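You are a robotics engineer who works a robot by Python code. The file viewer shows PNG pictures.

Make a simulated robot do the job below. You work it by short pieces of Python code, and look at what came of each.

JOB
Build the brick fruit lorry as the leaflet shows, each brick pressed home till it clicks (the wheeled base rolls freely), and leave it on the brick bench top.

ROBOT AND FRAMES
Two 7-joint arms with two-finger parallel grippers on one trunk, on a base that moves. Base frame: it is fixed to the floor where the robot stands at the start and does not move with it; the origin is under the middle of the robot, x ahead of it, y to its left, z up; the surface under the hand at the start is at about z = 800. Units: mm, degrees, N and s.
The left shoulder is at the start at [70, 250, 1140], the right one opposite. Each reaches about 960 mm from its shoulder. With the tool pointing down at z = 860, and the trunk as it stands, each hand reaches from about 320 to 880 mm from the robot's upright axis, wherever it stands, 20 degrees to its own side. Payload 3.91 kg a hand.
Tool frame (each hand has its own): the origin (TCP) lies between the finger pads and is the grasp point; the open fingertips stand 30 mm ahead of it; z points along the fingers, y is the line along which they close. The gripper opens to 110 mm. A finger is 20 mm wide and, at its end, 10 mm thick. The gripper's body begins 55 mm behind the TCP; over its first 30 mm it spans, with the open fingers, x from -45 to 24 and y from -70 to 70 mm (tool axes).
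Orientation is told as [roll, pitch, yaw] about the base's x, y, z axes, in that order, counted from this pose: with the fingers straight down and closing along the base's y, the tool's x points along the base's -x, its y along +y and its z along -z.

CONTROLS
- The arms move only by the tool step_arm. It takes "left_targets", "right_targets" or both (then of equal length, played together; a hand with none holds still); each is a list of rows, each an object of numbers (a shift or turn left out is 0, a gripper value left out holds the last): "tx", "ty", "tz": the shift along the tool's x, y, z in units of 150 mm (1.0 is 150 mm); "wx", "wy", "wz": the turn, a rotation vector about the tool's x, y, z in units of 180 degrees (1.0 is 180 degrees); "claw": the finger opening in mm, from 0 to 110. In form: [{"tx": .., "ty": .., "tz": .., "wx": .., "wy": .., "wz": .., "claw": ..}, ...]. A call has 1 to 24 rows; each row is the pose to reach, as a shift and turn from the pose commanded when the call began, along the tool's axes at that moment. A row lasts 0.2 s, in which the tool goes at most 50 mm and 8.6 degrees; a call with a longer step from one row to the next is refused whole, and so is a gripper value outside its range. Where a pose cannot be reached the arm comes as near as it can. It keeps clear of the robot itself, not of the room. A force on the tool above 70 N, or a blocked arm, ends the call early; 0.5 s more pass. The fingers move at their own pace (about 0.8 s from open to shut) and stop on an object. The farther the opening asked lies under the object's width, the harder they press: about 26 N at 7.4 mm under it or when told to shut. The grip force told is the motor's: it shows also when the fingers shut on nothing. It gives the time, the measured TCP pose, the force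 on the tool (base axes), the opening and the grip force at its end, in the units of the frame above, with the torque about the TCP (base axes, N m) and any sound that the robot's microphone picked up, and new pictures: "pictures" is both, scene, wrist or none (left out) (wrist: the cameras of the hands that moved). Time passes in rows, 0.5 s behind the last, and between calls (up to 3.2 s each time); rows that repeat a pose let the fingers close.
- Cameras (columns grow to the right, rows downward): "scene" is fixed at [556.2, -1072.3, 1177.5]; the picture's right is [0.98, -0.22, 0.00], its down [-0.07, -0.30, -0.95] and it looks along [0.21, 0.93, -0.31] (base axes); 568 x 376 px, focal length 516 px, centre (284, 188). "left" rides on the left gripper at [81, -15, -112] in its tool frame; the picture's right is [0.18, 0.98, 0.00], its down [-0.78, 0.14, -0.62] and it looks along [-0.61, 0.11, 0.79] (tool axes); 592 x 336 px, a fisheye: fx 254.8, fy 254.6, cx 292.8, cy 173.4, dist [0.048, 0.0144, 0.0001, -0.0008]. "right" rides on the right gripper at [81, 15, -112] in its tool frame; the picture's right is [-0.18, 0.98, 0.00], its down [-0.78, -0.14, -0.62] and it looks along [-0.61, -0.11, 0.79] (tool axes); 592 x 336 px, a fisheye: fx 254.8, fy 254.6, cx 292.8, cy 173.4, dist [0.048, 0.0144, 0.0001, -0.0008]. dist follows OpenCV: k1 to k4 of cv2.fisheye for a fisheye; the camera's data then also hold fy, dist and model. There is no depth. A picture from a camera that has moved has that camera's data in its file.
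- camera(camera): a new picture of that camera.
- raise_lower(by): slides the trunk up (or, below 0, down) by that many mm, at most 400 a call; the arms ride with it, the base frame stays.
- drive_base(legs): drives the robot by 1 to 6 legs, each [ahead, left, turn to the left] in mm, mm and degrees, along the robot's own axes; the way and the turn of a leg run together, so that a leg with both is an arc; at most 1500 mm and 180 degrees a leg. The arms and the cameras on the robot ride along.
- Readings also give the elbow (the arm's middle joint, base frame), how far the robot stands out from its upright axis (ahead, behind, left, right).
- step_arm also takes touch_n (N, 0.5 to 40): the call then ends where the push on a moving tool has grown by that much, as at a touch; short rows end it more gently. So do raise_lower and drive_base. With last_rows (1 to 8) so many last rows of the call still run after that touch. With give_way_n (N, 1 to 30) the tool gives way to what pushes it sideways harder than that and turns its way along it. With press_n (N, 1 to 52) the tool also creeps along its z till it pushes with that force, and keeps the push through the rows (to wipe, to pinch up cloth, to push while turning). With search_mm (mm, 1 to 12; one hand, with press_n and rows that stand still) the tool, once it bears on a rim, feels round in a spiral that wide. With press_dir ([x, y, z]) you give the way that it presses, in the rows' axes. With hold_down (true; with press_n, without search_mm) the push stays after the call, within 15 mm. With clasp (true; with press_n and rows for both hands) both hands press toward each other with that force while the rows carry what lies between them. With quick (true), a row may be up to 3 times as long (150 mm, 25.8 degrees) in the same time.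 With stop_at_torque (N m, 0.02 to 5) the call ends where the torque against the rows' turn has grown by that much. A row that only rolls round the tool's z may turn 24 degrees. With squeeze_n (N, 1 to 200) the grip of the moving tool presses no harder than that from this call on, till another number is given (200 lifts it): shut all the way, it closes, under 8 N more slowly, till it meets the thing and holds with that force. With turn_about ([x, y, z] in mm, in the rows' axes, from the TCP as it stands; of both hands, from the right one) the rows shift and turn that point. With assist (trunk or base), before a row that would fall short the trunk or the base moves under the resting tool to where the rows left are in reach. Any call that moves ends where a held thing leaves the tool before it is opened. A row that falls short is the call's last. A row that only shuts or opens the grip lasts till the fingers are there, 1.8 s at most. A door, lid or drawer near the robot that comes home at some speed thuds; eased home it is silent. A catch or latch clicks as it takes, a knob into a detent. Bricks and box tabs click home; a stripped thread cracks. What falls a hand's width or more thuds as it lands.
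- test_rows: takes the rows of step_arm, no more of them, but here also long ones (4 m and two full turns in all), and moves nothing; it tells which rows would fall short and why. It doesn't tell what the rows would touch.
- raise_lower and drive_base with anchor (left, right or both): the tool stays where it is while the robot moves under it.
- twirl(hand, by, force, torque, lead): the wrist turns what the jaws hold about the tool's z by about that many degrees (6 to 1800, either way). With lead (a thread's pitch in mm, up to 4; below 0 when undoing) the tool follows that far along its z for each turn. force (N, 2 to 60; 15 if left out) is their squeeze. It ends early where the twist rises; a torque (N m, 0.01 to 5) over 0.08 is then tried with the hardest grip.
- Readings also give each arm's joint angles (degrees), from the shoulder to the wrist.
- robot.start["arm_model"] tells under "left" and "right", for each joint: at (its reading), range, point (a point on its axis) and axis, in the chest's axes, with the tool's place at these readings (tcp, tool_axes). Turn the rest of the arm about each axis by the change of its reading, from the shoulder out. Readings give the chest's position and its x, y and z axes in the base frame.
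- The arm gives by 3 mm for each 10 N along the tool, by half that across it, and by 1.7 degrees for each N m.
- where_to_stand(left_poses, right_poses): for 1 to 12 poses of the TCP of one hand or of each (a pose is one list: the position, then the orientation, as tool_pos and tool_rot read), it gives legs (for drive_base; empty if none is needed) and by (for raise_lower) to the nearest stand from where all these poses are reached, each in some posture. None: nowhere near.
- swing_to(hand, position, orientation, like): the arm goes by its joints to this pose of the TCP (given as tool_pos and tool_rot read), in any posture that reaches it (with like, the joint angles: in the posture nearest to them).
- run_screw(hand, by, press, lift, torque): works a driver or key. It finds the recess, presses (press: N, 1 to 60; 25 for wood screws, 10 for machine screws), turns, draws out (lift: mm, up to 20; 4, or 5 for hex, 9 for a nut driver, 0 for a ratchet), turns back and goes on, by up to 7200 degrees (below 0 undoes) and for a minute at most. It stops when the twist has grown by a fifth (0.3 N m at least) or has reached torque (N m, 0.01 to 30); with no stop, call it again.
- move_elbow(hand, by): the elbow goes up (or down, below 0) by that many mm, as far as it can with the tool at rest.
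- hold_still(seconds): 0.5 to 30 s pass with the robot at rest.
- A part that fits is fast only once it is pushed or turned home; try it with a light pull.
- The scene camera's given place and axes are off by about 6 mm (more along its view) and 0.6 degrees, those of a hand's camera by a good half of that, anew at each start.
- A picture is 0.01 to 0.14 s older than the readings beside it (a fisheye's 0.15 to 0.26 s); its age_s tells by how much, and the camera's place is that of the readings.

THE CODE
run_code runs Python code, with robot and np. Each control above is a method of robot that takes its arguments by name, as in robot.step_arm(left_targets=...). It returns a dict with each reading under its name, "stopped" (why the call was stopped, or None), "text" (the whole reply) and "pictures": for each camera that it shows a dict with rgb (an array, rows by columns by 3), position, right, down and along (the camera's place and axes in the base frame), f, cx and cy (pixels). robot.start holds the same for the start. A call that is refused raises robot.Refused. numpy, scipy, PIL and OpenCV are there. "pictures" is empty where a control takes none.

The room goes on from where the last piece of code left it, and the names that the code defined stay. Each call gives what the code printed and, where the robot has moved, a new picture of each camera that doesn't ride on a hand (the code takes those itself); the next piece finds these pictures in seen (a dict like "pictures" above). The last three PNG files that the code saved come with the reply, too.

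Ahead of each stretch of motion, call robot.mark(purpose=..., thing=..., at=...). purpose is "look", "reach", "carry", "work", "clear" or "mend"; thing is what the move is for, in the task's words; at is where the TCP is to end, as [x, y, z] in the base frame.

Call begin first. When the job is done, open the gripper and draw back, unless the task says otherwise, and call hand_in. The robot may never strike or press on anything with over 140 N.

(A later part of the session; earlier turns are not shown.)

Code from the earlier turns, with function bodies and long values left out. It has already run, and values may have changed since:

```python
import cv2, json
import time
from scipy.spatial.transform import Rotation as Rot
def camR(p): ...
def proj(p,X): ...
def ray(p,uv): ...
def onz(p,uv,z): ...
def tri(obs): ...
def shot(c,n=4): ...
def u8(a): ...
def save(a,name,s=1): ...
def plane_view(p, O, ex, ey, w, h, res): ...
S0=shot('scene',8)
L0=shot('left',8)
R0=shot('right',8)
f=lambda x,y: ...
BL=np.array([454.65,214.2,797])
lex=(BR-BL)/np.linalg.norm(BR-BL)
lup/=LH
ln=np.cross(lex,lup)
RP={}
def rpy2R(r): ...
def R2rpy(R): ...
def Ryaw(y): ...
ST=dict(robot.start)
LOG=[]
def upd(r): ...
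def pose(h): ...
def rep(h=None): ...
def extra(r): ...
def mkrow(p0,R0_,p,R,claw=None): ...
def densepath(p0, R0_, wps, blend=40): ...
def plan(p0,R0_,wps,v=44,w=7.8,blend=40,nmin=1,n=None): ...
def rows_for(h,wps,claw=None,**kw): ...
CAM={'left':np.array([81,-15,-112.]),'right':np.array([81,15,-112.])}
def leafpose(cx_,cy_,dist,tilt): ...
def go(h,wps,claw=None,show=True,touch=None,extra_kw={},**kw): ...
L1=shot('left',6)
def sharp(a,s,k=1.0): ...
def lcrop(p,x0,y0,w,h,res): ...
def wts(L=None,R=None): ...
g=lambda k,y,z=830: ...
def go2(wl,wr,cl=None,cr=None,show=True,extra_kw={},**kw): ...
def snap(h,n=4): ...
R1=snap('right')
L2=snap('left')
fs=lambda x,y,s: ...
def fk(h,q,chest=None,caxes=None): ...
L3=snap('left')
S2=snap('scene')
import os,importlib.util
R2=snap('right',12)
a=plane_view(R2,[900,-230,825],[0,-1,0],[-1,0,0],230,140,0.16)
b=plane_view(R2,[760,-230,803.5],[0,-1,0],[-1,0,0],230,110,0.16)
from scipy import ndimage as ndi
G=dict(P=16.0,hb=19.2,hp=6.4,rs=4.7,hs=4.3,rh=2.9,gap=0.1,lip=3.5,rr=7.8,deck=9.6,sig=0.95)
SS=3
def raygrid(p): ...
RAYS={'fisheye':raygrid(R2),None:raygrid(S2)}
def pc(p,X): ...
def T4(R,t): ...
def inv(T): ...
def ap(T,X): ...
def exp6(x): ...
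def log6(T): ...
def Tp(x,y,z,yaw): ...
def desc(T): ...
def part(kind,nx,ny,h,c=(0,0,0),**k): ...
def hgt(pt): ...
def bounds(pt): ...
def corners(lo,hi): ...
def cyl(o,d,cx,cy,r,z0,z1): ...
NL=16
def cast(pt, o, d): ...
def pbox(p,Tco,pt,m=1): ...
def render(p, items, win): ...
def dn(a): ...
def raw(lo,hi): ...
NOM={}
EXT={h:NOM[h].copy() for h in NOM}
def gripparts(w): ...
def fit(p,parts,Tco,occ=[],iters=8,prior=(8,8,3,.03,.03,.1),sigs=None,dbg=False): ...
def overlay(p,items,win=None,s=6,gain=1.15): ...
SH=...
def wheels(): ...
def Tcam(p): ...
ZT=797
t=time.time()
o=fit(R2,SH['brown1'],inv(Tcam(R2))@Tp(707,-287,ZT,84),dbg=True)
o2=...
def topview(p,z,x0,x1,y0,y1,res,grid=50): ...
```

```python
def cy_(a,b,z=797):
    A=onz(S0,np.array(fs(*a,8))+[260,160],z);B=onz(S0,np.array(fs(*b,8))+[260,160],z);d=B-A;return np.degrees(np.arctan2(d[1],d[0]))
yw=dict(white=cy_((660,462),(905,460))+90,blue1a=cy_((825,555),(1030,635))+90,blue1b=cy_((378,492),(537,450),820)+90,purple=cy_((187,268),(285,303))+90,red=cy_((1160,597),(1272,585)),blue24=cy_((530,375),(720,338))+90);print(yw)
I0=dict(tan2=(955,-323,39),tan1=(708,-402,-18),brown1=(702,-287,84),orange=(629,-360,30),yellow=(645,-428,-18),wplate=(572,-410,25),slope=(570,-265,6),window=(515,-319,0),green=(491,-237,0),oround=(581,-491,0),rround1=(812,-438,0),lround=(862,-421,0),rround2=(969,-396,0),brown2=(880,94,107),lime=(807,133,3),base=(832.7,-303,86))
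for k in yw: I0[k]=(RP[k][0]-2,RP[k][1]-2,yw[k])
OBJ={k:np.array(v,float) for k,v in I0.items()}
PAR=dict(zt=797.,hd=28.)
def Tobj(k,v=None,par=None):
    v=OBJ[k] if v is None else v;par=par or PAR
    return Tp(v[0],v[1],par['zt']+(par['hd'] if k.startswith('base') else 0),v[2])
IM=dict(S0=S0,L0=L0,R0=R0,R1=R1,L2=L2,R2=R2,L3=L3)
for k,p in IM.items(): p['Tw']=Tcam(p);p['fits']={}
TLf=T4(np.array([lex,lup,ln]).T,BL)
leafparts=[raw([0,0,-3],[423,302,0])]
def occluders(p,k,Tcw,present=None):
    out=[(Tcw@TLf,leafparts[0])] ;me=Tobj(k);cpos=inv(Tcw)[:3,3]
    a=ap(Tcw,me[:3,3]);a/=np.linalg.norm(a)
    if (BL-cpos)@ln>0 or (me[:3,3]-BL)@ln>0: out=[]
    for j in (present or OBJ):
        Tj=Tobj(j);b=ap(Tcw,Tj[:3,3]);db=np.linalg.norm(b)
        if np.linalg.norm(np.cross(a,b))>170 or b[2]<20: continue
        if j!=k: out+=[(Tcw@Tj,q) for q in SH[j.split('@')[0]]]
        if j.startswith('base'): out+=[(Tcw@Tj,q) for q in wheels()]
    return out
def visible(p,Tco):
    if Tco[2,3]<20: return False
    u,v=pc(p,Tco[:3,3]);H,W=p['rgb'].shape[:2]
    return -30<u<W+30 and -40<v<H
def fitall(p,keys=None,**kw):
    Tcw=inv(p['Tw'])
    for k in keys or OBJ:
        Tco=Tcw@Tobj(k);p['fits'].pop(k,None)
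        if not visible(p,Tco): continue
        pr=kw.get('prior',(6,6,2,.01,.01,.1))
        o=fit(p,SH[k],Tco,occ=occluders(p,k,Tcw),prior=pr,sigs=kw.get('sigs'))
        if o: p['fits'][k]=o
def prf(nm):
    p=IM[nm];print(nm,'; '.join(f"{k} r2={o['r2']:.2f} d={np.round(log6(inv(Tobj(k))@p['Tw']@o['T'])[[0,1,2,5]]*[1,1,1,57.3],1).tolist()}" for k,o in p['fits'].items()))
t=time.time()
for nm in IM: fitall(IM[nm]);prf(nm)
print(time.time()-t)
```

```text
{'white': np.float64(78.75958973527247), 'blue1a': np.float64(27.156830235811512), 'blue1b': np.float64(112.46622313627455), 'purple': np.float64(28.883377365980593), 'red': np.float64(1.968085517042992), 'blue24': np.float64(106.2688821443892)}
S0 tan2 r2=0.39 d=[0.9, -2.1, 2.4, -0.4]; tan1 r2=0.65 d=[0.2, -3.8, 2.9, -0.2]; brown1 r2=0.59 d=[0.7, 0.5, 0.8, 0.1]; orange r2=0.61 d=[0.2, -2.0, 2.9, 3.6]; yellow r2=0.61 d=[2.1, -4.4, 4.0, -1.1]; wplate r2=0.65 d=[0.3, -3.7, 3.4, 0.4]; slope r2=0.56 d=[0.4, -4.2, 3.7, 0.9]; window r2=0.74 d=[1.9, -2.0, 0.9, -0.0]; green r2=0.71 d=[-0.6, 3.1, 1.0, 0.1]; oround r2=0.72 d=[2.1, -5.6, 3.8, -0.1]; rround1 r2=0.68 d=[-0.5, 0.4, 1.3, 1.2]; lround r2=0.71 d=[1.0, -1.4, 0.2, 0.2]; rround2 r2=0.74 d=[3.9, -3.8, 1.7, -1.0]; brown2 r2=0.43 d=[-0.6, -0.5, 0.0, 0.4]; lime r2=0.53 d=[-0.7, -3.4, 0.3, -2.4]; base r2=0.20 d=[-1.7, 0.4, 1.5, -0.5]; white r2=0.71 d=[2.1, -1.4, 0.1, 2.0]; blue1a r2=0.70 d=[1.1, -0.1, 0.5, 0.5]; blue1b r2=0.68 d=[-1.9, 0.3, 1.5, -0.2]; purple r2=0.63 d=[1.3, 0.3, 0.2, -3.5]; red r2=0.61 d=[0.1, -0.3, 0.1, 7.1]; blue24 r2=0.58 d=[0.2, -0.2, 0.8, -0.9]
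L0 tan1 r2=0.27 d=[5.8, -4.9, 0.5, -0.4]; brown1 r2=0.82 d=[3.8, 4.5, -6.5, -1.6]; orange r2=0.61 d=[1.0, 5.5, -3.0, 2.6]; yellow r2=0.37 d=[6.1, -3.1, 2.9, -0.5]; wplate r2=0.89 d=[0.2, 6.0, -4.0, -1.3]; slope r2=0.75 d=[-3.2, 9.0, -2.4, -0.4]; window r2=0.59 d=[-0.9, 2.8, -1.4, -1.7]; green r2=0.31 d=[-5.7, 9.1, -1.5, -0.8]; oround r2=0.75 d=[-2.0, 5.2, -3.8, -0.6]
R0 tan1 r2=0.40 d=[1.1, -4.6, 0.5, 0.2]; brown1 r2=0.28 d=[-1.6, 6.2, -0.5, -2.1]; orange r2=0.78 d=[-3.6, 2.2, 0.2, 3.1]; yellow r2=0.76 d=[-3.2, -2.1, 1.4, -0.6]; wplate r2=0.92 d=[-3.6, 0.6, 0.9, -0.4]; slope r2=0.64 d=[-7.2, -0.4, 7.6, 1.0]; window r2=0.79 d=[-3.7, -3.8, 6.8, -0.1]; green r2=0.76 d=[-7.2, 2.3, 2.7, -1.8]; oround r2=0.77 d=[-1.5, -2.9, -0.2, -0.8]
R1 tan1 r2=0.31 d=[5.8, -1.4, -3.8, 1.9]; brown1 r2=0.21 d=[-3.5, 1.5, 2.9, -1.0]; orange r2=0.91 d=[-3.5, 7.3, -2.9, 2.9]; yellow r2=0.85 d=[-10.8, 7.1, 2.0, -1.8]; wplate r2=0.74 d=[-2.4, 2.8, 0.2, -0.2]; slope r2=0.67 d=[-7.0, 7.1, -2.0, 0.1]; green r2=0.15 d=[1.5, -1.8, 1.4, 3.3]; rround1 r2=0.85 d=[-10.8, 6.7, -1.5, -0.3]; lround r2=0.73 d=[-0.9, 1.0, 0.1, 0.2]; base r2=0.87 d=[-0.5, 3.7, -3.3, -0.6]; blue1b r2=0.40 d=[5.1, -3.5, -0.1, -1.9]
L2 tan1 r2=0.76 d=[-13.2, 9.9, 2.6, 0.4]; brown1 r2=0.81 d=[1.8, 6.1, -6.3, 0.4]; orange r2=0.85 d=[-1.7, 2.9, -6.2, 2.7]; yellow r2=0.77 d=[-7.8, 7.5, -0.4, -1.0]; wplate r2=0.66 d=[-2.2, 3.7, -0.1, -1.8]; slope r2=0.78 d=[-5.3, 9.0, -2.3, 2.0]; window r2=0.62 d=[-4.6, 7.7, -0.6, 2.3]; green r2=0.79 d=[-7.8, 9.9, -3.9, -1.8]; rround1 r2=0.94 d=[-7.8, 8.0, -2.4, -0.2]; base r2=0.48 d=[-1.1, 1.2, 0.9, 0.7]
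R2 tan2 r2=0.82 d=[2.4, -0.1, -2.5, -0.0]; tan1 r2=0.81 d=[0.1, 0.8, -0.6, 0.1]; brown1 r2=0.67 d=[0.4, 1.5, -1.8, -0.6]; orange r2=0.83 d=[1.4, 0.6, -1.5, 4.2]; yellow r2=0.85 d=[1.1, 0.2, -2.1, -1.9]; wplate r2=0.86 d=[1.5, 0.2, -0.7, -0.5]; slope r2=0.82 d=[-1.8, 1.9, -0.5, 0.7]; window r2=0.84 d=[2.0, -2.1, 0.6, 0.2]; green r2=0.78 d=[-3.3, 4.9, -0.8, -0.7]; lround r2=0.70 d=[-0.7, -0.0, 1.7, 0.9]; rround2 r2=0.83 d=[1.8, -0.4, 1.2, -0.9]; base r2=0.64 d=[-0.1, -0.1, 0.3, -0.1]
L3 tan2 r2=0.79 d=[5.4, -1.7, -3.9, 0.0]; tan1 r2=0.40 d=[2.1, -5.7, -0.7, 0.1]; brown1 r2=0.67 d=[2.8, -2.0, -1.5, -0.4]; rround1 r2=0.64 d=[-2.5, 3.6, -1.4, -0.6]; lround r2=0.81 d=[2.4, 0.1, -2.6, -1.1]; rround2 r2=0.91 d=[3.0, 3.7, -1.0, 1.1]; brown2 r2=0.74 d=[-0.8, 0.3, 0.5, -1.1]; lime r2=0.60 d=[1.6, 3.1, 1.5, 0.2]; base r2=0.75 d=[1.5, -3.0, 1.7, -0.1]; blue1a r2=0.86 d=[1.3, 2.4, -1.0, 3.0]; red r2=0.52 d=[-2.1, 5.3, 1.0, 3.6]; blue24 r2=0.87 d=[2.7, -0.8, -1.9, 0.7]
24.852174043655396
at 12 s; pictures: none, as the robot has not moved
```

```python
from scipy.sparse import lil_matrix
def sqinfo(p,o):
    T=o['T'];t=T[:3,3];D=np.linalg.norm(t);r=T[:3,:3].T@t/D
    C=np.zeros((6,6));px=0.25 if p.get('model') else 0.4
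    C[:3,:3]=(px*D/p['f'])**2*np.eye(3)+(0.008*D)**2*np.outer(r,r);C[3:,3:]=np.diag(np.radians([1.5,1.5,.25])**2)
    Hh=o['H']+np.diag(1e-2/np.array([6,6,2,.01,.01,.1])**2*[1,1,1,.01,.01,1])
    return np.linalg.cholesky(np.linalg.inv(np.linalg.inv(Hh)+C)).T
def Tmeas(p):
    A=T4(p['tR'],p['tp']);B=Tcam(p)@inv(NOM[p['hand']]);return A@exp6(WC*log6(inv(A)@B))
WC=0.5
XE={'left':np.zeros(6),'right':np.zeros(6)}
XPRI=[]   # extra residual functions on (ext dict, par)
SN=np.r_[[.6]*3,np.radians([.1]*3)]
def ba(names,r2min=.45,verbose=True,fixobj=False):
    facs=[(nm,k,o,sqinfo(IM[nm],o),inv(o['Tm'])) for nm in names for k,o in IM[nm]['fits'].items() if o['r2']>r2min and k in OBJ and not o.get('bad')]
    ks=sorted({f_[1] for f_ in facs});io={k:14+3*i for i,k in enumerate(ks)};n0=14+3*len(ks);ii={nm:n0+6*i for i,nm in enumerate(names)}
    x0=np.r_[PAR['zt'],PAR['hd'],XE['left'],XE['right'],np.concatenate([OBJ[k] for k in ks]),np.concatenate([IM[nm].get('dx',np.zeros(6)) for nm in names])]
    TM={nm:(Tmeas(IM[nm]) if 'hand' in IM[nm] else Tcam(IM[nm])) for nm in names}
    def cams(x):
        E={'left':NOM['left']@exp6(x[2:8]),'right':NOM['right']@exp6(x[8:14])}
        return E,{nm:(TM[nm]@exp6(x[ii[nm]:ii[nm]+6])@(E[IM[nm]['hand']] if 'hand' in IM[nm] else np.eye(4))) for nm in names}
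    def fres(x,C):
        par=dict(zt=x[0],hd=x[1]);TO={k:Tobj(k,x[io[k]:io[k]+3],par) for k in ks};Ci={nm:inv(C[nm]) for nm in C}
        Ts=np.array([Ti@Ci[nm]@TO[k] for nm,k,o,S,Ti in facs]);e=np.c_[Ts[:,:3,3],Rot.from_matrix(Ts[:,:3,:3]).as_rotvec()]
        return np.einsum('nij,nj->ni',SA,e)
    SA=np.array([f_[3] for f_ in facs])
    def res(x):
        E,C=cams(x);r=[(fres(x,C)*wt[:,None]).ravel(),x[2:14]/np.tile(np.r_[[2.]*3,np.radians([.25]*3)],2)]
        r+=[x[ii[nm]:ii[nm]+6]/(SN if 'hand' in IM[nm] else np.r_[[6.]*3,np.radians([.5]*3)]) for nm in names]
        r+=[fn(E,x) for fn in XPRI]
        return np.concatenate(r)
    wt=np.ones(len(facs));x=x0.copy()
    m=len(res(x));sp=lil_matrix((m,len(x)),dtype=int)
    for j,(nm,k,o,S,Ti) in enumerate(facs):
        sp[6*j:6*j+6,:14]=1;sp[6*j:6*j+6,io[k]:io[k]+3]=1;sp[6*j:6*j+6,ii[nm]:ii[nm]+6]=1
    b=6*len(facs);sp[b:b+12,:14]=1;b+=12
    for nm in names: sp[b:b+6,ii[nm]:ii[nm]+6]=1;b+=6
    sp[b:,:14]=1
    from scipy.optimize._numdiff import approx_derivative,group_columns
    grp=group_columns(sp)
    for it in range(7):
        if it>0: e=np.linalg.norm(fres(x,cams(x)[1]),axis=1);wt=1/np.sqrt(1+(e/3)**2)
        J=approx_derivative(res,x,method='2-point',abs_step=1e-5,sparsity=(sp,grp)).toarray();Hh=J.T@J+1e-6*np.eye(len(x));x=x-np.linalg.solve(Hh,J.T@res(x))
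    sd=np.sqrt(np.diag(np.linalg.inv(Hh)));E,C=cams(x);e=np.linalg.norm(fres(x,C),axis=1)
    PAR.update(zt=x[0],hd=x[1]);XE.update(left=x[2:8],right=x[8:14]);EXT.update(E)
    for k in ks: OBJ[k]=x[io[k]:io[k]+3].copy();OSD[k]=sd[io[k]:io[k]+3]
    for nm in names: IM[nm]['dx']=x[ii[nm]:ii[nm]+6].copy();IM[nm]['Tw']=C[nm]
    if verbose:
        u=np.r_[1,1,1,[57.3]*3]
        print('zt,hd',x[:2],sd[:2],'med e',np.median(e).round(2),'out',[(f_[0],f_[1],round(ee,1)) for f_,ee in zip(facs,e) if ee>6])
        for h,s in(('left',slice(2,8)),('right',slice(8,14))): print(h,'cam in tool',EXT[h][:3,3],(x[s]*u)[3:],'sd',sd[s]*u)
        if verbose>1:
            for nm in names: print(nm,IM[nm]['dx']*u,'| cam-tool',log6(inv(T4(IM[nm]['tR'],IM[nm]['tp']))@Tcam(IM[nm])@inv(NOM[IM[nm]['hand']]))*u if 'hand' in IM[nm] else '')
OSD={}
ba(list(IM))
for nm in IM: fitall(IM[nm],prior=(4,4,2,.01,.01,.05))
ba(list(IM),verbose=2)
for k in OBJ: print(k,OBJ[k],OSD[k])
```

```text
zt,hd [795.48  32.13] [1.57 1.  ] med e 1.33 out []
left cam in tool [  81.41  -16.41 -112.22] [ 0.01 -0.15 -0.19] sd [1.21 1.52 1.48 0.15 0.13 0.13]
right cam in tool [  80.6    15.37 -111.96] [-0.    0.08  0.13] sd [0.9  1.29 1.33 0.16 0.12 0.12]
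zt,hd [792.18  32.1 ] [1.62 0.59] med e 1.04 out []
left cam in tool [  83.16  -15.12 -113.37] [-0.15 -0.03 -0.07] sd [1.17 1.49 1.48 0.14 0.13 0.12]
right cam in tool [  81.58   15.99 -110.9 ] [0.   0.05 0.12] sd [0.8  1.23 1.33 0.13 0.11 0.11]
S0 [ 0.28  6.49 -3.35  0.12 -0.14  0.11] | cam-tool 
L0 [-0.44 -0.53 -0.42  0.13 -0.09 -0.06] | cam-tool [-1.37 -0.88  0.29 -0.04 -0.09 -0.02]
R0 [-0.35  0.15  0.23 -0.01 -0.02 -0.02] | cam-tool [ 0.94 -0.09  1.48 -0.06  0.02  0.01]
R1 [-0.05  1.94 -0.43 -0.2  -0.01 -0.17] | cam-tool [-0.53 -0.14  1.16 -0.06 -0.09 -0.06]
L2 [-0.27  0.2  -0.01 -0.03 -0.09 -0.09] | cam-tool [-0.25  0.18  1.04  0.01  0.12  0.  ]
R2 [ 0.46 -1.99  0.29  0.2   0.02  0.2 ] | cam-tool [-0.19 -1.02  0.78  0.13  0.07  0.05]
L3 [ 0.9   0.32  0.3  -0.09  0.15  0.15] | cam-tool [-1.43  0.98 -1.4   0.09 -0.07  0.01]
tan2 [ 957.31 -321.77   38.8 ] [0.94 0.96 0.36]
tan1 [ 706.75 -401.94  -18.16] [0.68 0.68 0.28]
brown1 [ 699.59 -285.11   83.46] [0.64 0.64 0.25]
orange [ 628.   -357.99   33.28] [0.65 0.66 0.43]
yellow [ 644.71 -427.67  -20.09] [0.69 0.69 0.52]
wplate [ 570.55 -409.21   24.63] [0.66 0.68 0.29]
slope [ 567.01 -261.03    6.77] [0.63 0.66 0.31]
window [ 513.41 -319.55   -0.15] [0.71 0.71 0.27]
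green [ 484.93 -229.57   -1.07] [0.68 0.71 0.51]
oround [ 581.07 -492.76   -2.  ] [0.81 0.86 5.34]
rround1 [ 810.1  -436.94    6.12] [0.87 1.05 5.35]
lround [ 861.97 -423.61   -0.68] [0.8  0.91 3.94]
rround2 [ 973.04 -399.16   -2.11] [0.92 1.03 4.22]
brown2 [879.85  93.23 106.02] [1.39 1.36 0.87]
lime [805.02 135.17   1.36] [1.5  1.62 2.87]
base [ 832.37 -302.69   85.54] [0.71 0.74 0.2 ]
white [ 918.46 -124.4    80.71] [1.73 2.74 1.8 ]
blue1a [ 924.08 -227.7    26.68] [1.52 2.33 2.64]
blue1b [ 818.88 -177.76  110.63] [1.06 1.09 1.49]
purple [823.38  37.52  24.53] [1.84 3.6  2.61]
red [ 980.29 -231.01   10.79] [1.23 1.36 1.98]
blue24 [896.33 -40.43 106.12] [1.37 1.39 1.62]
at 12 s; pictures: none, as the robot has not moved
```

```python
import inspect
for nm in('L0','R0','R1','L2'): IM[nm]['pre']=True
XP=np.zeros(6);TB=Tp(261,-248,800,0)
def ba(names,r2min=.45,verbose=True):
    global XP
    from scipy.optimize._numdiff import approx_derivative,group_columns
    NG=20
    facs=[(nm,k,o,sqinfo(IM[nm],o),inv(o['Tm'])) for nm in names for k,o in IM[nm]['fits'].items() if o['r2']>r2min and k in OBJ and not o.get('bad')]
    ks=sorted({f_[1] for f_ in facs});io={k:NG+3*i for i,k in enumerate(ks)};n0=NG+3*len(ks);ii={nm:n0+6*i for i,nm in enumerate(names)}
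    x0=np.r_[PAR['zt'],PAR['hd'],XE['left'],XE['right'],XP,np.concatenate([OBJ[k] for k in ks]),np.concatenate([IM[nm].get('dx',np.zeros(6)) for nm in names])]
    TM={nm:(Tmeas(IM[nm]) if 'hand' in IM[nm] else Tcam(IM[nm])) for nm in names}
    def cams(x):
        E={'left':NOM['left']@exp6(x[2:8]),'right':NOM['right']@exp6(x[8:14])};Tpre=TB@exp6(x[14:20])@inv(TB);C={}
        for nm in names:
            p=IM[nm];T=TM[nm]@exp6(x[ii[nm]:ii[nm]+6])
            if 'hand' in p: T=T@E[p['hand']]
            C[nm]=Tpre@T if p.get('pre') or 'hand' not in p else T
        return E,C
    def fres(x,C):
        par=dict(zt=x[0],hd=x[1]);TO={k:Tobj(k,x[io[k]:io[k]+3],par) for k in ks};Ci={nm:inv(C[nm]) for nm in C}
        Ts=np.array([Ti@Ci[nm]@TO[k] for nm,k,o,S,Ti in facs]);e=np.c_[Ts[:,:3,3],Rot.from_matrix(Ts[:,:3,:3]).as_rotvec()]
        return np.einsum('nij,nj->ni',SA,e)
    SA=np.array([f_[3] for f_ in facs])
    def res(x):
        E,C=cams(x);r=[(fres(x,C)*wt[:,None]).ravel(),x[2:14]/np.tile(np.r_[[2.]*3,np.radians([.25]*3)],2),x[14:20]/np.r_[5,5,.7,np.radians([.1,.1,.5])]]
        r+=[x[ii[nm]:ii[nm]+6]/(SN if 'hand' in IM[nm] else np.r_[[6.]*3,np.radians([.5]*3)]) for nm in names]
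        r+=[fn(E,x) for fn in XPRI]
        return np.concatenate(r)
    wt=np.ones(len(facs));x=x0.copy()
    m=len(res(x));sp=lil_matrix((m,len(x)),dtype=int)
    for j,(nm,k,o,S,Ti) in enumerate(facs):
        sp[6*j:6*j+6,:NG]=1;sp[6*j:6*j+6,io[k]:io[k]+3]=1;sp[6*j:6*j+6,ii[nm]:ii[nm]+6]=1
    b=6*len(facs);sp[b:b+18,:NG]=1;b+=18
    for nm in names: sp[b:b+6,ii[nm]:ii[nm]+6]=1;b+=6
    if b<m: sp[b:,:NG]=1
    grp=group_columns(sp)
    for it in range(6):
        if it>0: e=np.linalg.norm(fres(x,cams(x)[1]),axis=1);wt=1/np.sqrt(1+(e/3)**2)
        J=approx_derivative(res,x,method='2-point',abs_step=1e-5,sparsity=(sp,grp));Hh=(J.T@J).toarray()+1e-6*np.eye(len(x));x=x-np.linalg.solve(Hh,J.T@res(x))
    sd=np.sqrt(np.diag(np.linalg.inv(Hh)));E,C=cams(x);e=np.linalg.norm(fres(x,C),axis=1)
    PAR.update(zt=x[0],hd=x[1]);XE.update(left=x[2:8],right=x[8:14]);EXT.update(E);XP=x[14:20].copy()
    for k in ks: OBJ[k]=x[io[k]:io[k]+3].copy();OSD[k]=sd[io[k]:io[k]+3]
    for nm in names: IM[nm]['dx']=x[ii[nm]:ii[nm]+6].copy();IM[nm]['Tw']=C[nm]
    if verbose:
        u=np.r_[1,1,1,[57.3]*3]
        print('zt,hd',x[:2],sd[:2],'med e',np.median(e).round(2),'out',[(f_[0],f_[1],round(float(ee),1)) for f_,ee in zip(facs,e) if ee>6])
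        for h,s in(('left',slice(2,8)),('right',slice(8,14))): print(h,'cam in tool',EXT[h][:3,3],(x[s]*u)[3:],'sd',sd[s]*u)
        if verbose>1:
            print('pre',XP*u)
            for nm in names[-verbose:]: print(nm,IM[nm]['dx']*u,'| cam-tool',log6(inv(T4(IM[nm]['tR'],IM[nm]['tp']))@Tcam(IM[nm])@inv(NOM[IM[nm]['hand']]))*u if 'hand' in IM[nm] else '')
ba(list(IM))
for nm in IM: fitall(IM[nm],prior=(3,3,2,.01,.01,.05),sigs=[1.2,0,0,0,0])
ba(list(IM),verbose=7)
def fingerview(p,s=8):
    Tct=inv(EXT[p['hand']]);w=p['w'];out=[]
    for sg in(-1,1):
        ys=sorted([sg*w/2,sg*(w/2+10)]);c=pc(p,ap(Tct,[0,sg*w/2,20])).astype(int)
        out.append(overlay(p,[(Tct,raw([-10,ys[0],-20],[10,ys[1],30]))],win=(c[0]-25,c[1]-30,c[0]+25,c[1]+25),s=s))
    return np.hstack(out)
save(np.vstack([np.hstack([fingerview(R0),fingerview(R2)]),np.hstack([fingerview(L1),fingerview(L3)])]),'a.png')
```

```text
zt,hd [794.37  31.82] [1.67 0.56] med e 0.91 out []
left cam in tool [  82.02  -15.74 -113.24] [-0.18 -0.09 -0.09] sd [1.19 1.49 1.49 0.14 0.13 0.14]
right cam in tool [  81.42   17.66 -111.19] [0.02 0.14 0.15] sd [0.86 1.26 1.35 0.14 0.13 0.14]
zt,hd [794.02  31.76] [1.66 0.55] med e 0.84 out []
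left cam in tool [  82.29  -15.4  -113.33] [-0.25 -0.09 -0.04] sd [1.17 1.48 1.48 0.14 0.13 0.14]
right cam in tool [  81.53   17.62 -111.06] [0.01 0.15 0.16] sd [0.85 1.24 1.34 0.13 0.13 0.14]
pre [ 6.82 -5.06 -0.09  0.03 -0.02  0.29]
S0 [-1.05  4.24 -1.53  0.09 -0.18  0.19] | cam-tool 
L0 [ 0.02 -0.35 -0.17  0.07  0.    0.  ] | cam-tool [-1.37 -0.88  0.29 -0.04 -0.09 -0.02]
R0 [-0.01  0.08  0.23 -0.01  0.02  0.02] | cam-tool [ 0.94 -0.09  1.48 -0.06  0.02  0.01]
R1 [ 0.07  0.14 -0.12 -0.04 -0.01 -0.04] | cam-tool [-0.53 -0.14  1.16 -0.06 -0.09 -0.06]
L2 [ 0.01  0.21  0.09 -0.06 -0.03 -0.02] | cam-tool [-0.25  0.18  1.04  0.01  0.12  0.  ]
R2 [-0.01  0.02 -0.02  0.03 -0.02  0.02] | cam-tool [-0.19 -1.02  0.78  0.13  0.07  0.05]
L3 [ 0.09  0.11 -0.05  0.   -0.02  0.02] | cam-tool [-1.43  0.98 -1.4   0.09 -0.07  0.01]
at 12 s; pictures: a.png
```

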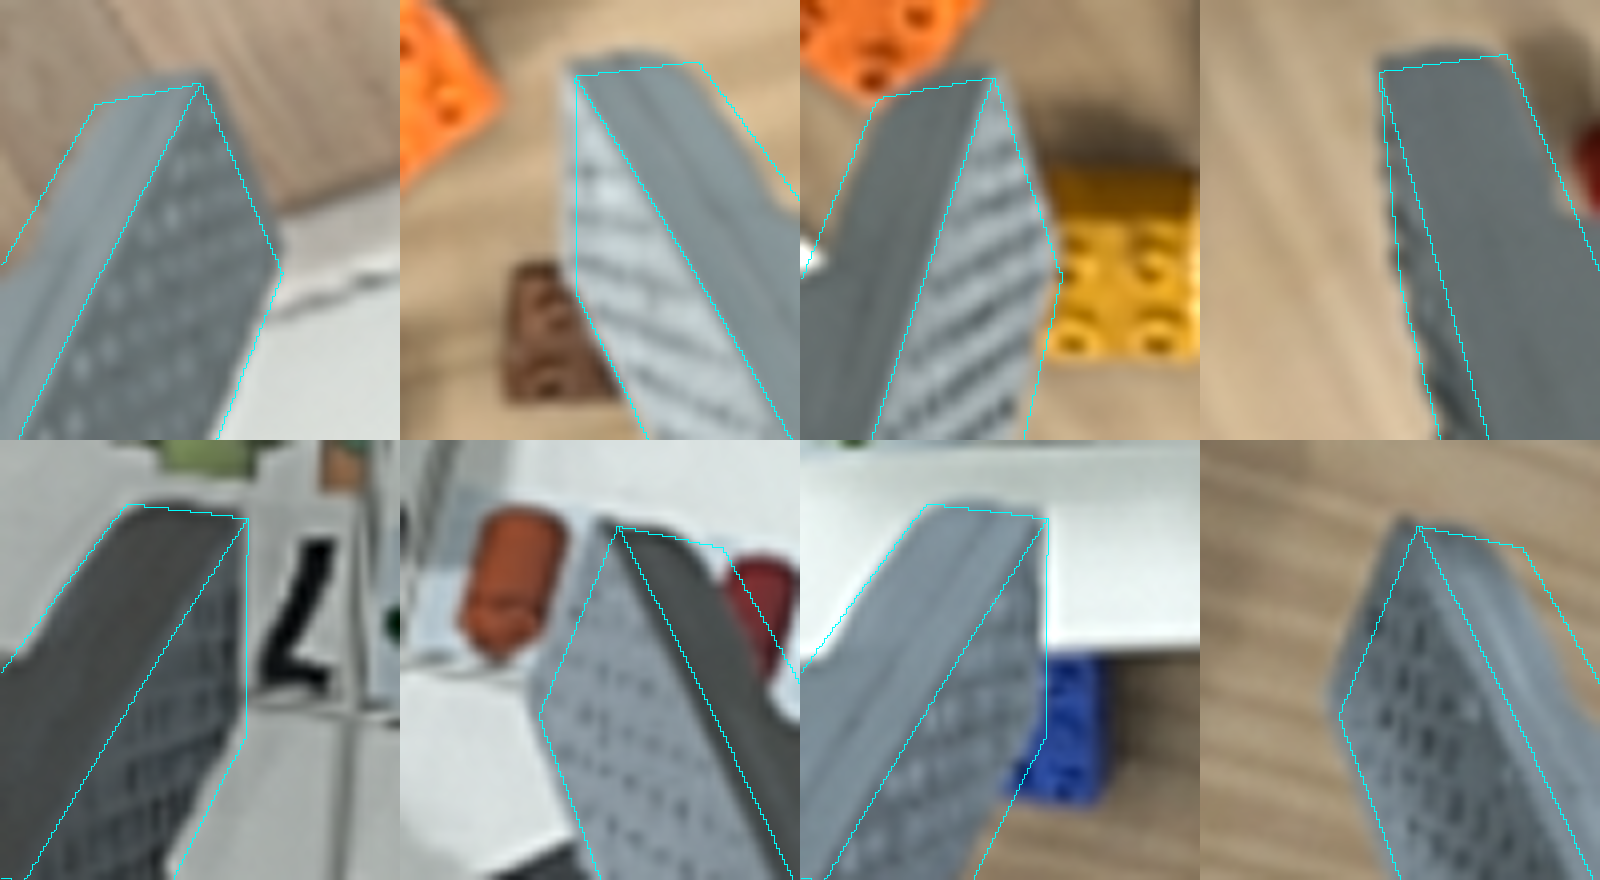

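```python
FO=[]
def addf(p,sg,near,far):
    c=pc(p,ap(inv(EXT[p['hand']]),[0,sg*p['w']/2,20])).astype(int)-[25,30]
    for x,uv in((8.8,near),(-8.8,far)):
        if uv: FO.append((p['hand'],np.array([x,sg*p['w']/2,30]),np.array(fs(*uv,8))+c))
addf(R0,-1,(207,70),(282,243));addf(R0,1,(165,62),(163,250));addf(R2,-1,(200,65),(260,247));addf(R2,1,(178,58),None)
addf(L1,-1,(245,75),(243,260));addf(L1,1,(198,80),(127,248))
def fres_(E,x): return np.concatenate([(pc(R0,ap(inv(E[h]),X))-uv)/.5 for h,X,uv in FO])
XPRI[:]=[fres_]
ba(list(IM));print(fres_(EXT,0)*.5)
for k in('brown1','base'):print(k,OBJ[k])
b=OBJ['brown1']
tgt=[b[0],b[1],PAR['zt']+30+32]
robot.mark(purpose='reach',thing='brown plate',at=tgt)
go('right',[(tgt,Ryaw(b[2]-180))],claw=46)
def look(h,keys=None,n=4,**kw):
    p=snap(h,n);p['fits']={};p['Tw']=Tmeas(p)@EXT[h];nm=h[0].upper()+str(len(IM));IM[nm]=p;p['nm']=nm
    if keys!=[]: fitall(p,keys,prior=(3,3,2,.01,.01,.03),sigs=[2,1.2,0,0,0,0]);prf(nm)
    return p
p=look('right',n=8);ba(list(IM),verbose=2)
save(overlay(p,[(p['fits']['brown1']['T'],SH['brown1'][0])],s=7),'a.png');save(p['rgb'],'right.png',2)
```

```text
zt,hd [796.55  31.83] [0.77 0.55] med e 0.88 out []
left cam in tool [  82.05  -14.31 -115.55] [-0.25 -0.18 -0.07] sd [0.35 0.39 0.49 0.12 0.09 0.08]
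right cam in tool [  80.46   17.46 -113.83] [0.12 0.17 0.25] sd [0.37 0.37 0.43 0.12 0.11 0.09]
[ 0.35  0.14 -0.13 -0.54  0.01  0.38  0.69  0.8  -0.08 -0.03 -0.12 -0.73 -0.58  0.29 -0.08 -0.05  0.08  0.38 -0.05 -0.03  0.29 -0.21]
brown1 [ 704.77 -287.03   83.65]
base [ 837.   -304.24   85.7 ]
right pos [703.4, -284.5, 859.4] rot [0.1, -0.1, -96.5] F [-0.6, -0.5, -0.4] T [0.01, -0.01, -0.05] w 45.8 g 0.1 
   q [60.9, 35.8, -95.5, 114.3, -121.5, 80.2, 8.0] elb [692.0, -648.3, 1125.9]
t 14.4 stopped: None chest [264.2, -242.3, 1289.6]
  >> right joints allow a turn about the tool's z of: [200.0, -200.0]
R7 tan2 r2=0.22 d=[-0.9, -2.0, -0.8, 0.3]; brown1 r2=0.20 d=[-1.4, 1.8, -2.6, -0.3]; slope r2=0.67 d=[-2.5, 3.3, 1.5, -1.1]; window r2=0.28 d=[0.1, -0.8, -0.1, 0.7]; green r2=0.84 d=[-6.2, 2.7, -1.4, 0.7]; rround2 r2=0.84 d=[-2.7, -2.1, -3.2, -0.1]; base r2=0.26 d=[1.6, 2.7, 2.9, -0.1]; blue1a r2=0.82 d=[-2.4, 2.8, -2.0, 0.0]
zt,hd [796.39  31.83] [0.65 0.55] med e 0.88 out []
left cam in tool [  82.01  -14.34 -115.6 ] [-0.22 -0.17 -0.02] sd [0.35 0.39 0.49 0.12 0.09 0.08]
right cam in tool [  80.35   17.4  -113.89] [0.17 0.19 0.26] sd [0.35 0.35 0.43 0.11 0.1  0.09]
pre [ 4.99 -3.65 -0.17  0.01 -0.01  0.21]
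L3 [ 0.43  0.15  0.05 -0.02  0.03  0.1 ] | cam-tool [-1.43  0.98 -1.4   0.09 -0.07  0.01]
R7 [-0.48  1.69 -0.19 -0.17 -0.02 -0.15] | cam-tool [-0.26 -1.96  1.5  -0.03  0.01 -0.12]
at 14 s; pictures: scene, a.png, right.png
```

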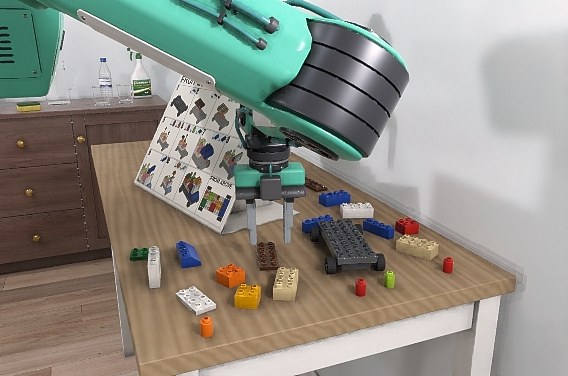

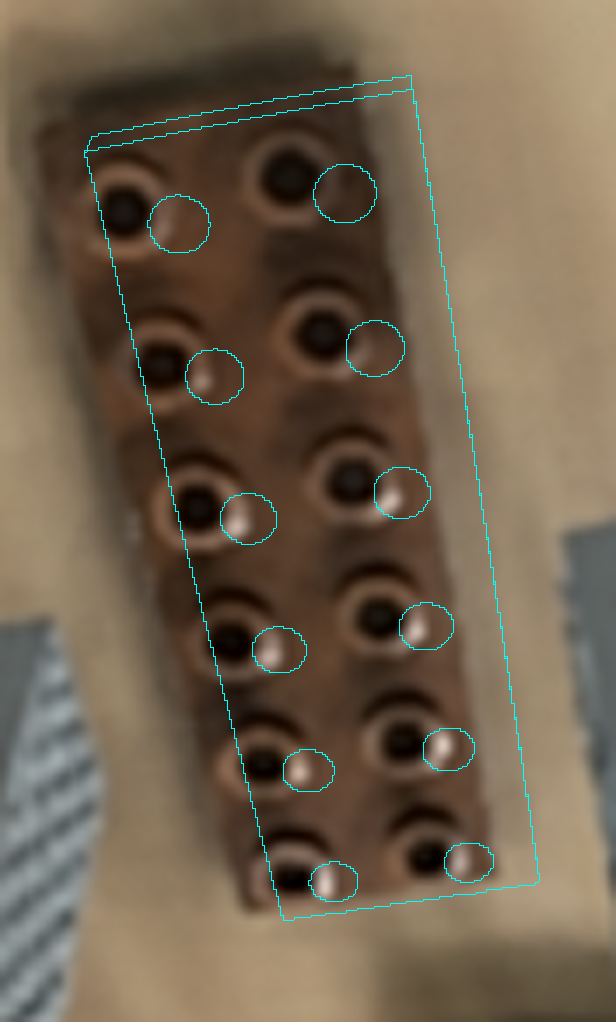

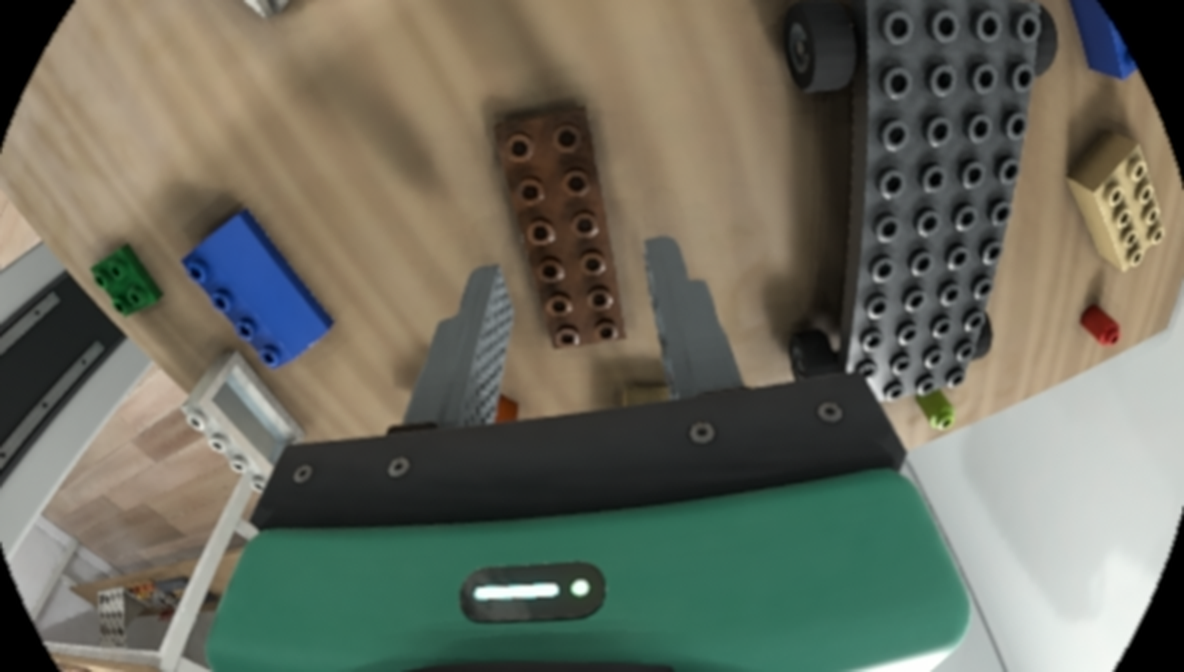

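```python
SN=np.r_[1.5,1.5,.6,np.radians([.1,.1,.15])]
def fitrob(p,parts,Tco,occ,prior=(3,3,2,.01,.01,.03),ok=.6,rad=4):
    best=fit(p,parts,Tco,occ=occ,prior=prior,sigs=[2.5,1.5,0,0,0,0])
    if best is None or best['r2']>ok: return best
    for dx,dy in[(rad,0),(-rad,0),(0,rad),(0,-rad)]:
        o=fit(p,parts,Tco@Tp(dx,dy,0,0),occ=occ,prior=prior,sigs=[2.5,1.5,0,0,0,0])
        if o and o['r2']>best['r2']: best=o
        if best['r2']>ok: break
    return best
def fitall(p,keys=None,prior=(3,3,2,.01,.01,.03),sigs=None):
    Tcw=inv(p['Tw'])
    for k in keys or OBJ:
        Tco=Tcw@Tobj(k);p['fits'].pop(k,None)
        if not visible(p,Tco): continue
        o=fit(p,SH[k],Tco,occ=occluders(p,k,Tcw),prior=prior,sigs=sigs) if sigs else fitrob(p,SH[k],Tco,occluders(p,k,Tcw),prior)
        if o: p['fits'][k]=o
ba(list(IM),verbose=0);fitall(p);prf('R7');ba(list(IM),verbose=8)
o=fit(p,SH['brown1'],p['fits']['brown1']['T'],dbg=True,sigs=[0,0]);save(o['img'],'a.png',5)
for l in LOG: print(l['time_s'],l['robot x, y, heading'],l['chest position'],l['left_tool_pos'],l['left_tool_rot'])
```

```text
R7 tan2 r2=0.84 d=[-0.2, -0.3, -0.5, -0.1]; brown1 r2=0.73 d=[-0.1, 1.4, -0.5, 0.1]; slope r2=0.76 d=[-4.1, -0.7, -2.6, 1.0]; window r2=0.76 d=[-3.6, -1.1, -1.1, -0.3]; green r2=0.85 d=[-3.1, -0.2, -2.2, 0.4]; rround2 r2=0.84 d=[1.3, -1.3, -1.3, -0.4]; base r2=0.82 d=[-0.1, 1.3, 0.2, 0.1]; blue1a r2=0.88 d=[0.2, 0.0, -0.0, -0.3]
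zt,hd [795.98  31.89] [0.65 0.45] med e 0.85 out []
left cam in tool [  82.06  -14.4  -115.52] [-0.26 -0.15 -0.03] sd [0.38 0.43 0.49 0.13 0.11 0.09]
right cam in tool [  80.45   17.72 -113.64] [0.07 0.09 0.27] sd [0.34 0.38 0.44 0.12 0.11 0.09]
pre [ 3.82 -3.45 -0.24  0.02 -0.02  0.19]
S0 [-1.57  2.51 -3.1   0.11 -0.1   0.21] | cam-tool 
L0 [-0.15 -1.25 -0.11  0.04 -0.01  0.  ] | cam-tool [-1.37 -0.88  0.29 -0.04 -0.09 -0.02]
R0 [ 0.58 -0.14  0.27  0.01  0.02 -0.01] | cam-tool [ 0.94 -0.09  1.48 -0.06  0.02  0.01]
R1 [ 1.04  0.59 -0.04 -0.04 -0.   -0.09] | cam-tool [-0.53 -0.14  1.16 -0.06 -0.09 -0.06]
L2 [-0.09  0.48  0.04 -0.04 -0.03 -0.02] | cam-tool [-0.25  0.18  1.04  0.01  0.12  0.  ]
R2 [ 0.68 -2.43  0.09  0.06 -0.    0.1 ] | cam-tool [-0.19 -1.02  0.78  0.13  0.07  0.05]
L3 [ 1.6   0.62 -0.02 -0.01  0.01  0.15] | cam-tool [-1.43  0.98 -1.4   0.09 -0.07  0.01]
R7 [-0.54  3.73 -0.24  0.    0.   -0.11] | cam-tool [-0.26 -1.96  1.5  -0.03  0.01 -0.12]
3.0 [-0.4, 1.8, -0.2] [3.4, -1.2, 1139.0] [557.1, 86.8, 983.5] [-0.1, -45.3, 25.3]
7.3 [-0.4, 1.8, -0.2] [4.0, 0.9, 1141.3] [447.9, 228.6, 1161.6] [-0.1, 0.1, 5.1]
10.2 [-0.4, 1.8, -0.2] [5.1, 0.3, 1288.9] [447.4, 228.7, 1159.8] [-0.1, 0.1, 5.1]
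12.3 [261.5, -248.3, 9.0] [268.0, -245.0, 1289.4] [668.4, 48.9, 1159.7] [0.2, 0.3, 14.2]
14.4 [258.5, -246.1, 8.9] [264.2, -242.3, 1289.6] [666.3, 52.7, 1160.1] [0.1, 0.2, 14.2]
at 14 s; pictures: a.png
```

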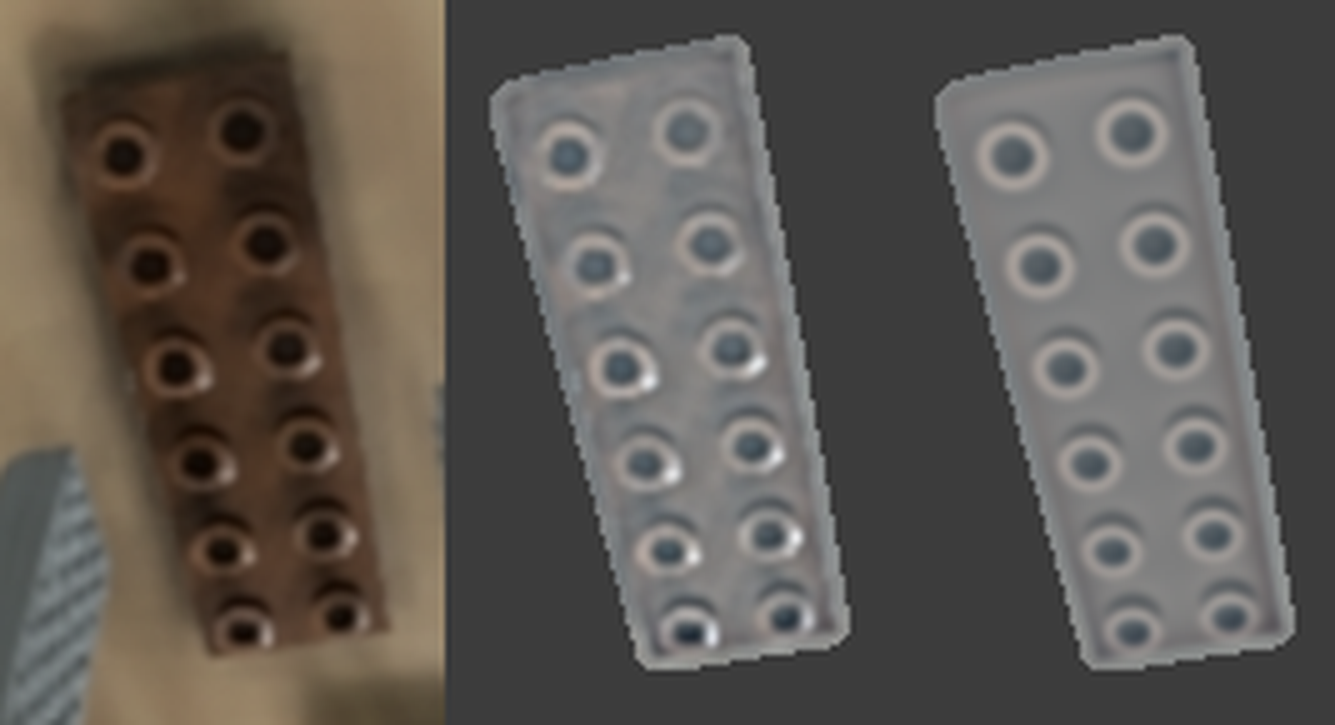

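```python
for nm in('R2','L3'):
    IM[nm]['tp']=IM[nm]['tp']+[-3,2.2,0];IM[nm]['position']=IM[nm]['position']+[-3,2.2,0]
def scan(key,vals,lst):
    old=G[key];res=[]
    for v in vals:
        G[key]=v;res.append([fit(IM[nm],SH[k],IM[nm]['fits'][k]['T'],occ=occluders(IM[nm],k,inv(IM[nm]['Tw'])),prior=(3,3,3,.005,.005,.03),sigs=[0,0,0])['r2'] for nm,k in lst])
    G[key]=old;res=np.array(res);best=[]
    for c in res.T:
        i=int(np.clip(c.argmax(),1,len(vals)-2));a=np.polyfit(vals[i-1:i+2],c[i-1:i+2],2);best.append(np.clip(-a[1]/2/a[0],vals[0],vals[-1]) if a[0]<0 else vals[c.argmax()])
    print(key,dict(zip([n+k for n,k in lst],np.round(best,2).tolist())));return np.array(best)
lst=[('R7','brown1'),('R7','base'),('R7','tan2'),('R2','tan2'),('R2','tan1')]
scan('rh',[2.2,2.6,3,3.4],lst);scan('rs',[4.2,4.6,5,5.4],lst);scan('hs',[2.5,3.2,3.9,4.6,5.3],lst);scan('sig',[.6,.8,1,1.2],lst)
scan('hp',[5,6.4,8,9.6,11],[('R7','brown1'),('R7','green'),('S0','wplate'),('S0','brown1'),('R2','wplate')])
scan('hb',[17.5,18.4,19.2,20,21],[('R7','tan2'),('S0','tan1'),('S0','yellow'),('S0','white'),('R7','window')])
scan('deck',[5,6.4,8,9.6,11,13],[('R7','base'),('R1','base'),('L3','base')])
```

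```text
rh {'R7brown1': 2.96, 'R7base': 2.86, 'R7tan2': 2.88, 'R2tan2': 2.5, 'R2tan1': 2.97}
rs {'R7brown1': 4.72, 'R7base': 4.75, 'R7tan2': 5.4, 'R2tan2': 5.15, 'R2tan1': 5.4}
hs {'R7brown1': 4.2, 'R7base': 4.69, 'R7tan2': 3.85, 'R2tan2': 3.53, 'R2tan1': 3.51}
sig {'R7brown1': 0.93, 'R7base': 1.07, 'R7tan2': 1.09, 'R2tan2': 1.06, 'R2tan1': 1.14}
hp {'R7brown1': 7.2, 'R7green': 5.12, 'S0wplate': 5.66, 'S0brown1': 5.98, 'R2wplate': 7.79}
hb {'R7tan2': 18.25, 'S0tan1': 17.99, 'S0yellow': 18.2, 'S0white': 18.94, 'R7window': 18.72}
deck {'R7base': 5.0, 'R1base': 5.0, 'L3base': 5.0}
at 14 s; pictures: none, as the robot has not moved
```

```python
G.update(hs=4.3,rs=4.75,sig=1.03,deck=6.4)
for nm in IM: fitall(IM[nm],sigs=[1,0,0,0],prior=(3,3,2,.01,.01,.05))
ba(list(IM),verbose=2)
EST={}
def setest(p): EST[p['hand']]=p['Tw']@inv(EXT[p['hand']])
def meas(h): a,b=pose(h);return T4(b,a)
def mv(h,wps,claw=None,show=True,touch=None,kw={},tail=[],**pk):
    # wps in the map frame, from the estimated pose; claw: number or function of the path fraction
    E=EST[h];p0,R0_=E[:3,3],E[:3,:3];m0=meas(h)
    seq=plan(p0,R0_,wps,**pk) if wps else []
    rows=[mkrow(p0,R0_,p,R,claw((i+1)/len(seq)) if callable(claw) else claw) for i,(p,R) in enumerate(seq)]
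    pe,Re=seq[-1] if seq else (p0,R0_)
    rows+=[mkrow(p0,R0_,pe,Re,c) for c in tail]
    assert len(rows)<=24,len(rows)
    a={h+'_targets':rows};a.update(kw)
    if touch: a['touch_n']=touch
    r=upd(robot.step_arm(**a))
    if r['stopped'] or 'press_n' in kw:
        m1=meas(h);EST[h]=T4(m1[:3,:3]@m0[:3,:3].T@R0_,p0+m1[:3,3]-m0[:3,3])
    else: EST[h]=T4(Re,pe)
    if show: brief(h,r)
    return r
def brief(h,r):
    print(h[0],'pos',ST[h+'_tool_pos'],ST[h+'_tool_rot'],'F',ST[h+'_contact_force'],'T',ST[h+'_wrist_torque'],'w',ST[h+'_width'],'g',ST[h+'_grasp_force'],'t',ST['time_s'],'stop:',r['stopped'])
    for l in r['text'].split('\n'):
        if not l.startswith(('time_s','left_','right_','trunk travel','robot x','stands out','chest ','left joints allow','right joints allow')): print('  >>',l)
def tdesc(T): return np.r_[T[:3,3],R2rpy(T[:3,:3])]
setest(p);print(tdesc(EST['right']),OBJ['brown1'])
b=OBJ['brown1'];tgt=np.array([b[0],b[1],PAR['zt']+32.2])
robot.mark(purpose='reach',thing='brown plate',at=tgt.tolist())
mv('right',[(tgt+[0,0,12],Ryaw(b[2]-180)),(tgt,Ryaw(b[2]-180))],claw=42,v=14)
print(tdesc(EST['right']))
p=look('right',[]);p['Tw']=EST['right']@EXT['right'];fitall(p);prf(p['nm']);ba(list(IM),verbose=2);setest(p);print(tdesc(EST['right']),OBJ['brown1'])
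save(p['rgb'],'right.png',2)
```

```text
zt,hd [795.64  32.2 ] [0.65 0.62] med e 0.84 out []
left cam in tool [  82.04  -14.39 -115.53] [-0.25 -0.15 -0.05] sd [0.38 0.43 0.49 0.13 0.11 0.09]
right cam in tool [  80.46   17.68 -113.65] [0.08 0.1  0.27] sd [0.35 0.39 0.44 0.13 0.11 0.09]
pre [ 1.75 -2.36 -0.21  0.02 -0.01  0.22]
L3 [ 1.07  0.06 -0.08  0.02 -0.01  0.12] | cam-tool [-1.43  0.98 -1.4   0.09 -0.07  0.01]
R7 [ 0.49  1.96 -0.15  0.02  0.01 -0.11] | cam-tool [-0.26 -1.96  1.5  -0.03  0.01 -0.12]
[ 704.41 -284.25  858.8     0.09   -0.09  -96.32] [ 700.4  -284.99   83.52]
r pos [699.8, -286.3, 830.0] [0.0, -0.1, -96.5] F [1.5, -2.0, 6.1] T [0.01, 0.14, -0.01] w 41.7 g 0.1 t 15.4 stop: None
[ 700.4  -284.99  827.84    0.      0.    -96.48]
R8 tan2 r2=0.22 d=[-1.9, 3.9, -1.9, 1.1]; brown1 r2=0.67 d=[0.6, 2.6, -7.5, -0.2]; slope r2=0.71 d=[-3.8, 1.1, -8.1, 0.9]; window r2=0.73 d=[4.5, 3.2, -1.1, 1.2]; green r2=0.45 d=[-2.7, 2.2, -0.6, 0.6]; rround2 r2=0.50 d=[-7.1, 2.4, -3.3, 0.0]; base r2=0.28 d=[-0.9, 1.2, -2.9, -0.5]
zt,hd [794.42  32.29] [0.6  0.62] med e 0.87 out []
left cam in tool [  81.99  -14.44 -115.52] [-0.24 -0.14 -0.02] sd [0.38 0.43 0.49 0.13 0.11 0.09]
right cam in tool [  80.48   17.74 -113.67] [0.07 0.08 0.26] sd [0.33 0.38 0.44 0.12 0.1  0.09]
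pre [ 0.65 -1.84 -0.57  0.03  0.01  0.18]
R7 [ 0.56  1.01  0.79  0.01  0.01 -0.07] | cam-tool [-0.26 -1.96  1.5  -0.03  0.01 -0.12]
R8 [-0.26  2.47 -2.    0.   -0.03 -0.11] | cam-tool [ 0.51 -1.69 -0.18 -0.05  0.04  0.02]
[ 701.42 -286.49  832.09    0.02   -0.11  -96.4 ] [ 699.39 -284.84   83.46]
at 15 s; pictures: scene, right.png
```

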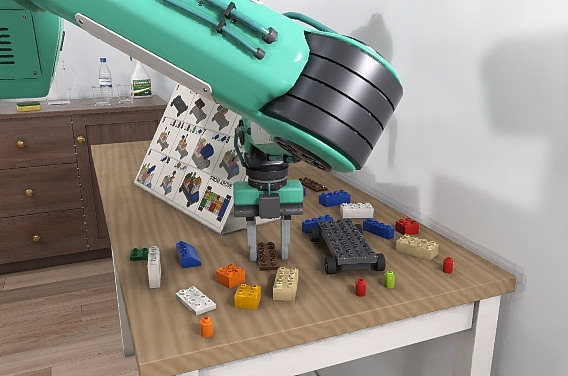

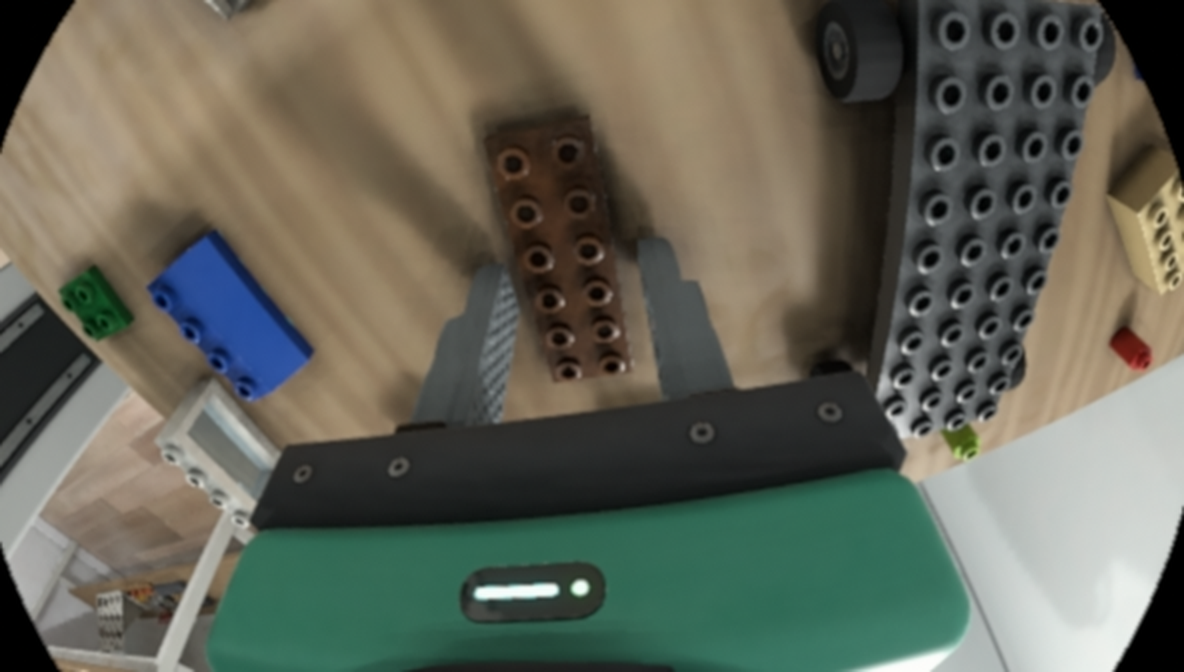

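```python
for nm in('R7','R8'):
    q=IM[nm]
    for k in('brown1','base','slope'):
        T=q['fits'][k]['T']
        o=fitrob(q,SH[k],T,occluders(q,k,inv(q['Tw'])),prior=(10,10,10,.03,.03,.05),ok=.65)
        o=fit(q,SH[k],o['T'],occluders(q,k,inv(q['Tw'])),prior=(10,10,10,.03,.03,.05),sigs=[1,0,0,0,0,0]);q['fits'][k]=o
        Tt=EXT['right']@o['T'];print(nm,k,round(o['r2'],2),o['step'].round(2),'in tool',Tt[:3,3],'tilt',np.degrees(Tt[:2,2]),'tool z',q['tp'][2])
o=fit(p,SH['brown1'],p['fits']['brown1']['T'],dbg=True,sigs=[0,0]);save(o['img'],'a.png',4)
```

```text
R7 brown1 0.73 0.0 in tool [-1.08 -4.01 63.29] tilt [-0.23  0.4 ] tool z 859.4
R7 base 0.82 0.0 in tool [ -4.11 129.59  31.3 ] tilt [-0.45  0.04] tool z 859.4
R7 slope 0.79 0.0 in tool [   7.06 -138.81   64.66] tilt [-0.26 -8.45] tool z 859.4
R8 brown1 0.66 0.0 in tool [ 0.5  -2.63 39.87] tilt [-0.08  0.36] tool z 830.0
R8 base 0.86 0.0 in tool [ -2.37 130.91   7.42] tilt [-0.49  0.03] tool z 830.0
R8 slope 0.74 0.01 in tool [   9.01 -136.92   40.37] tilt [-0.4  -7.44] tool z 830.0
at 15 s; pictures: a.png
```

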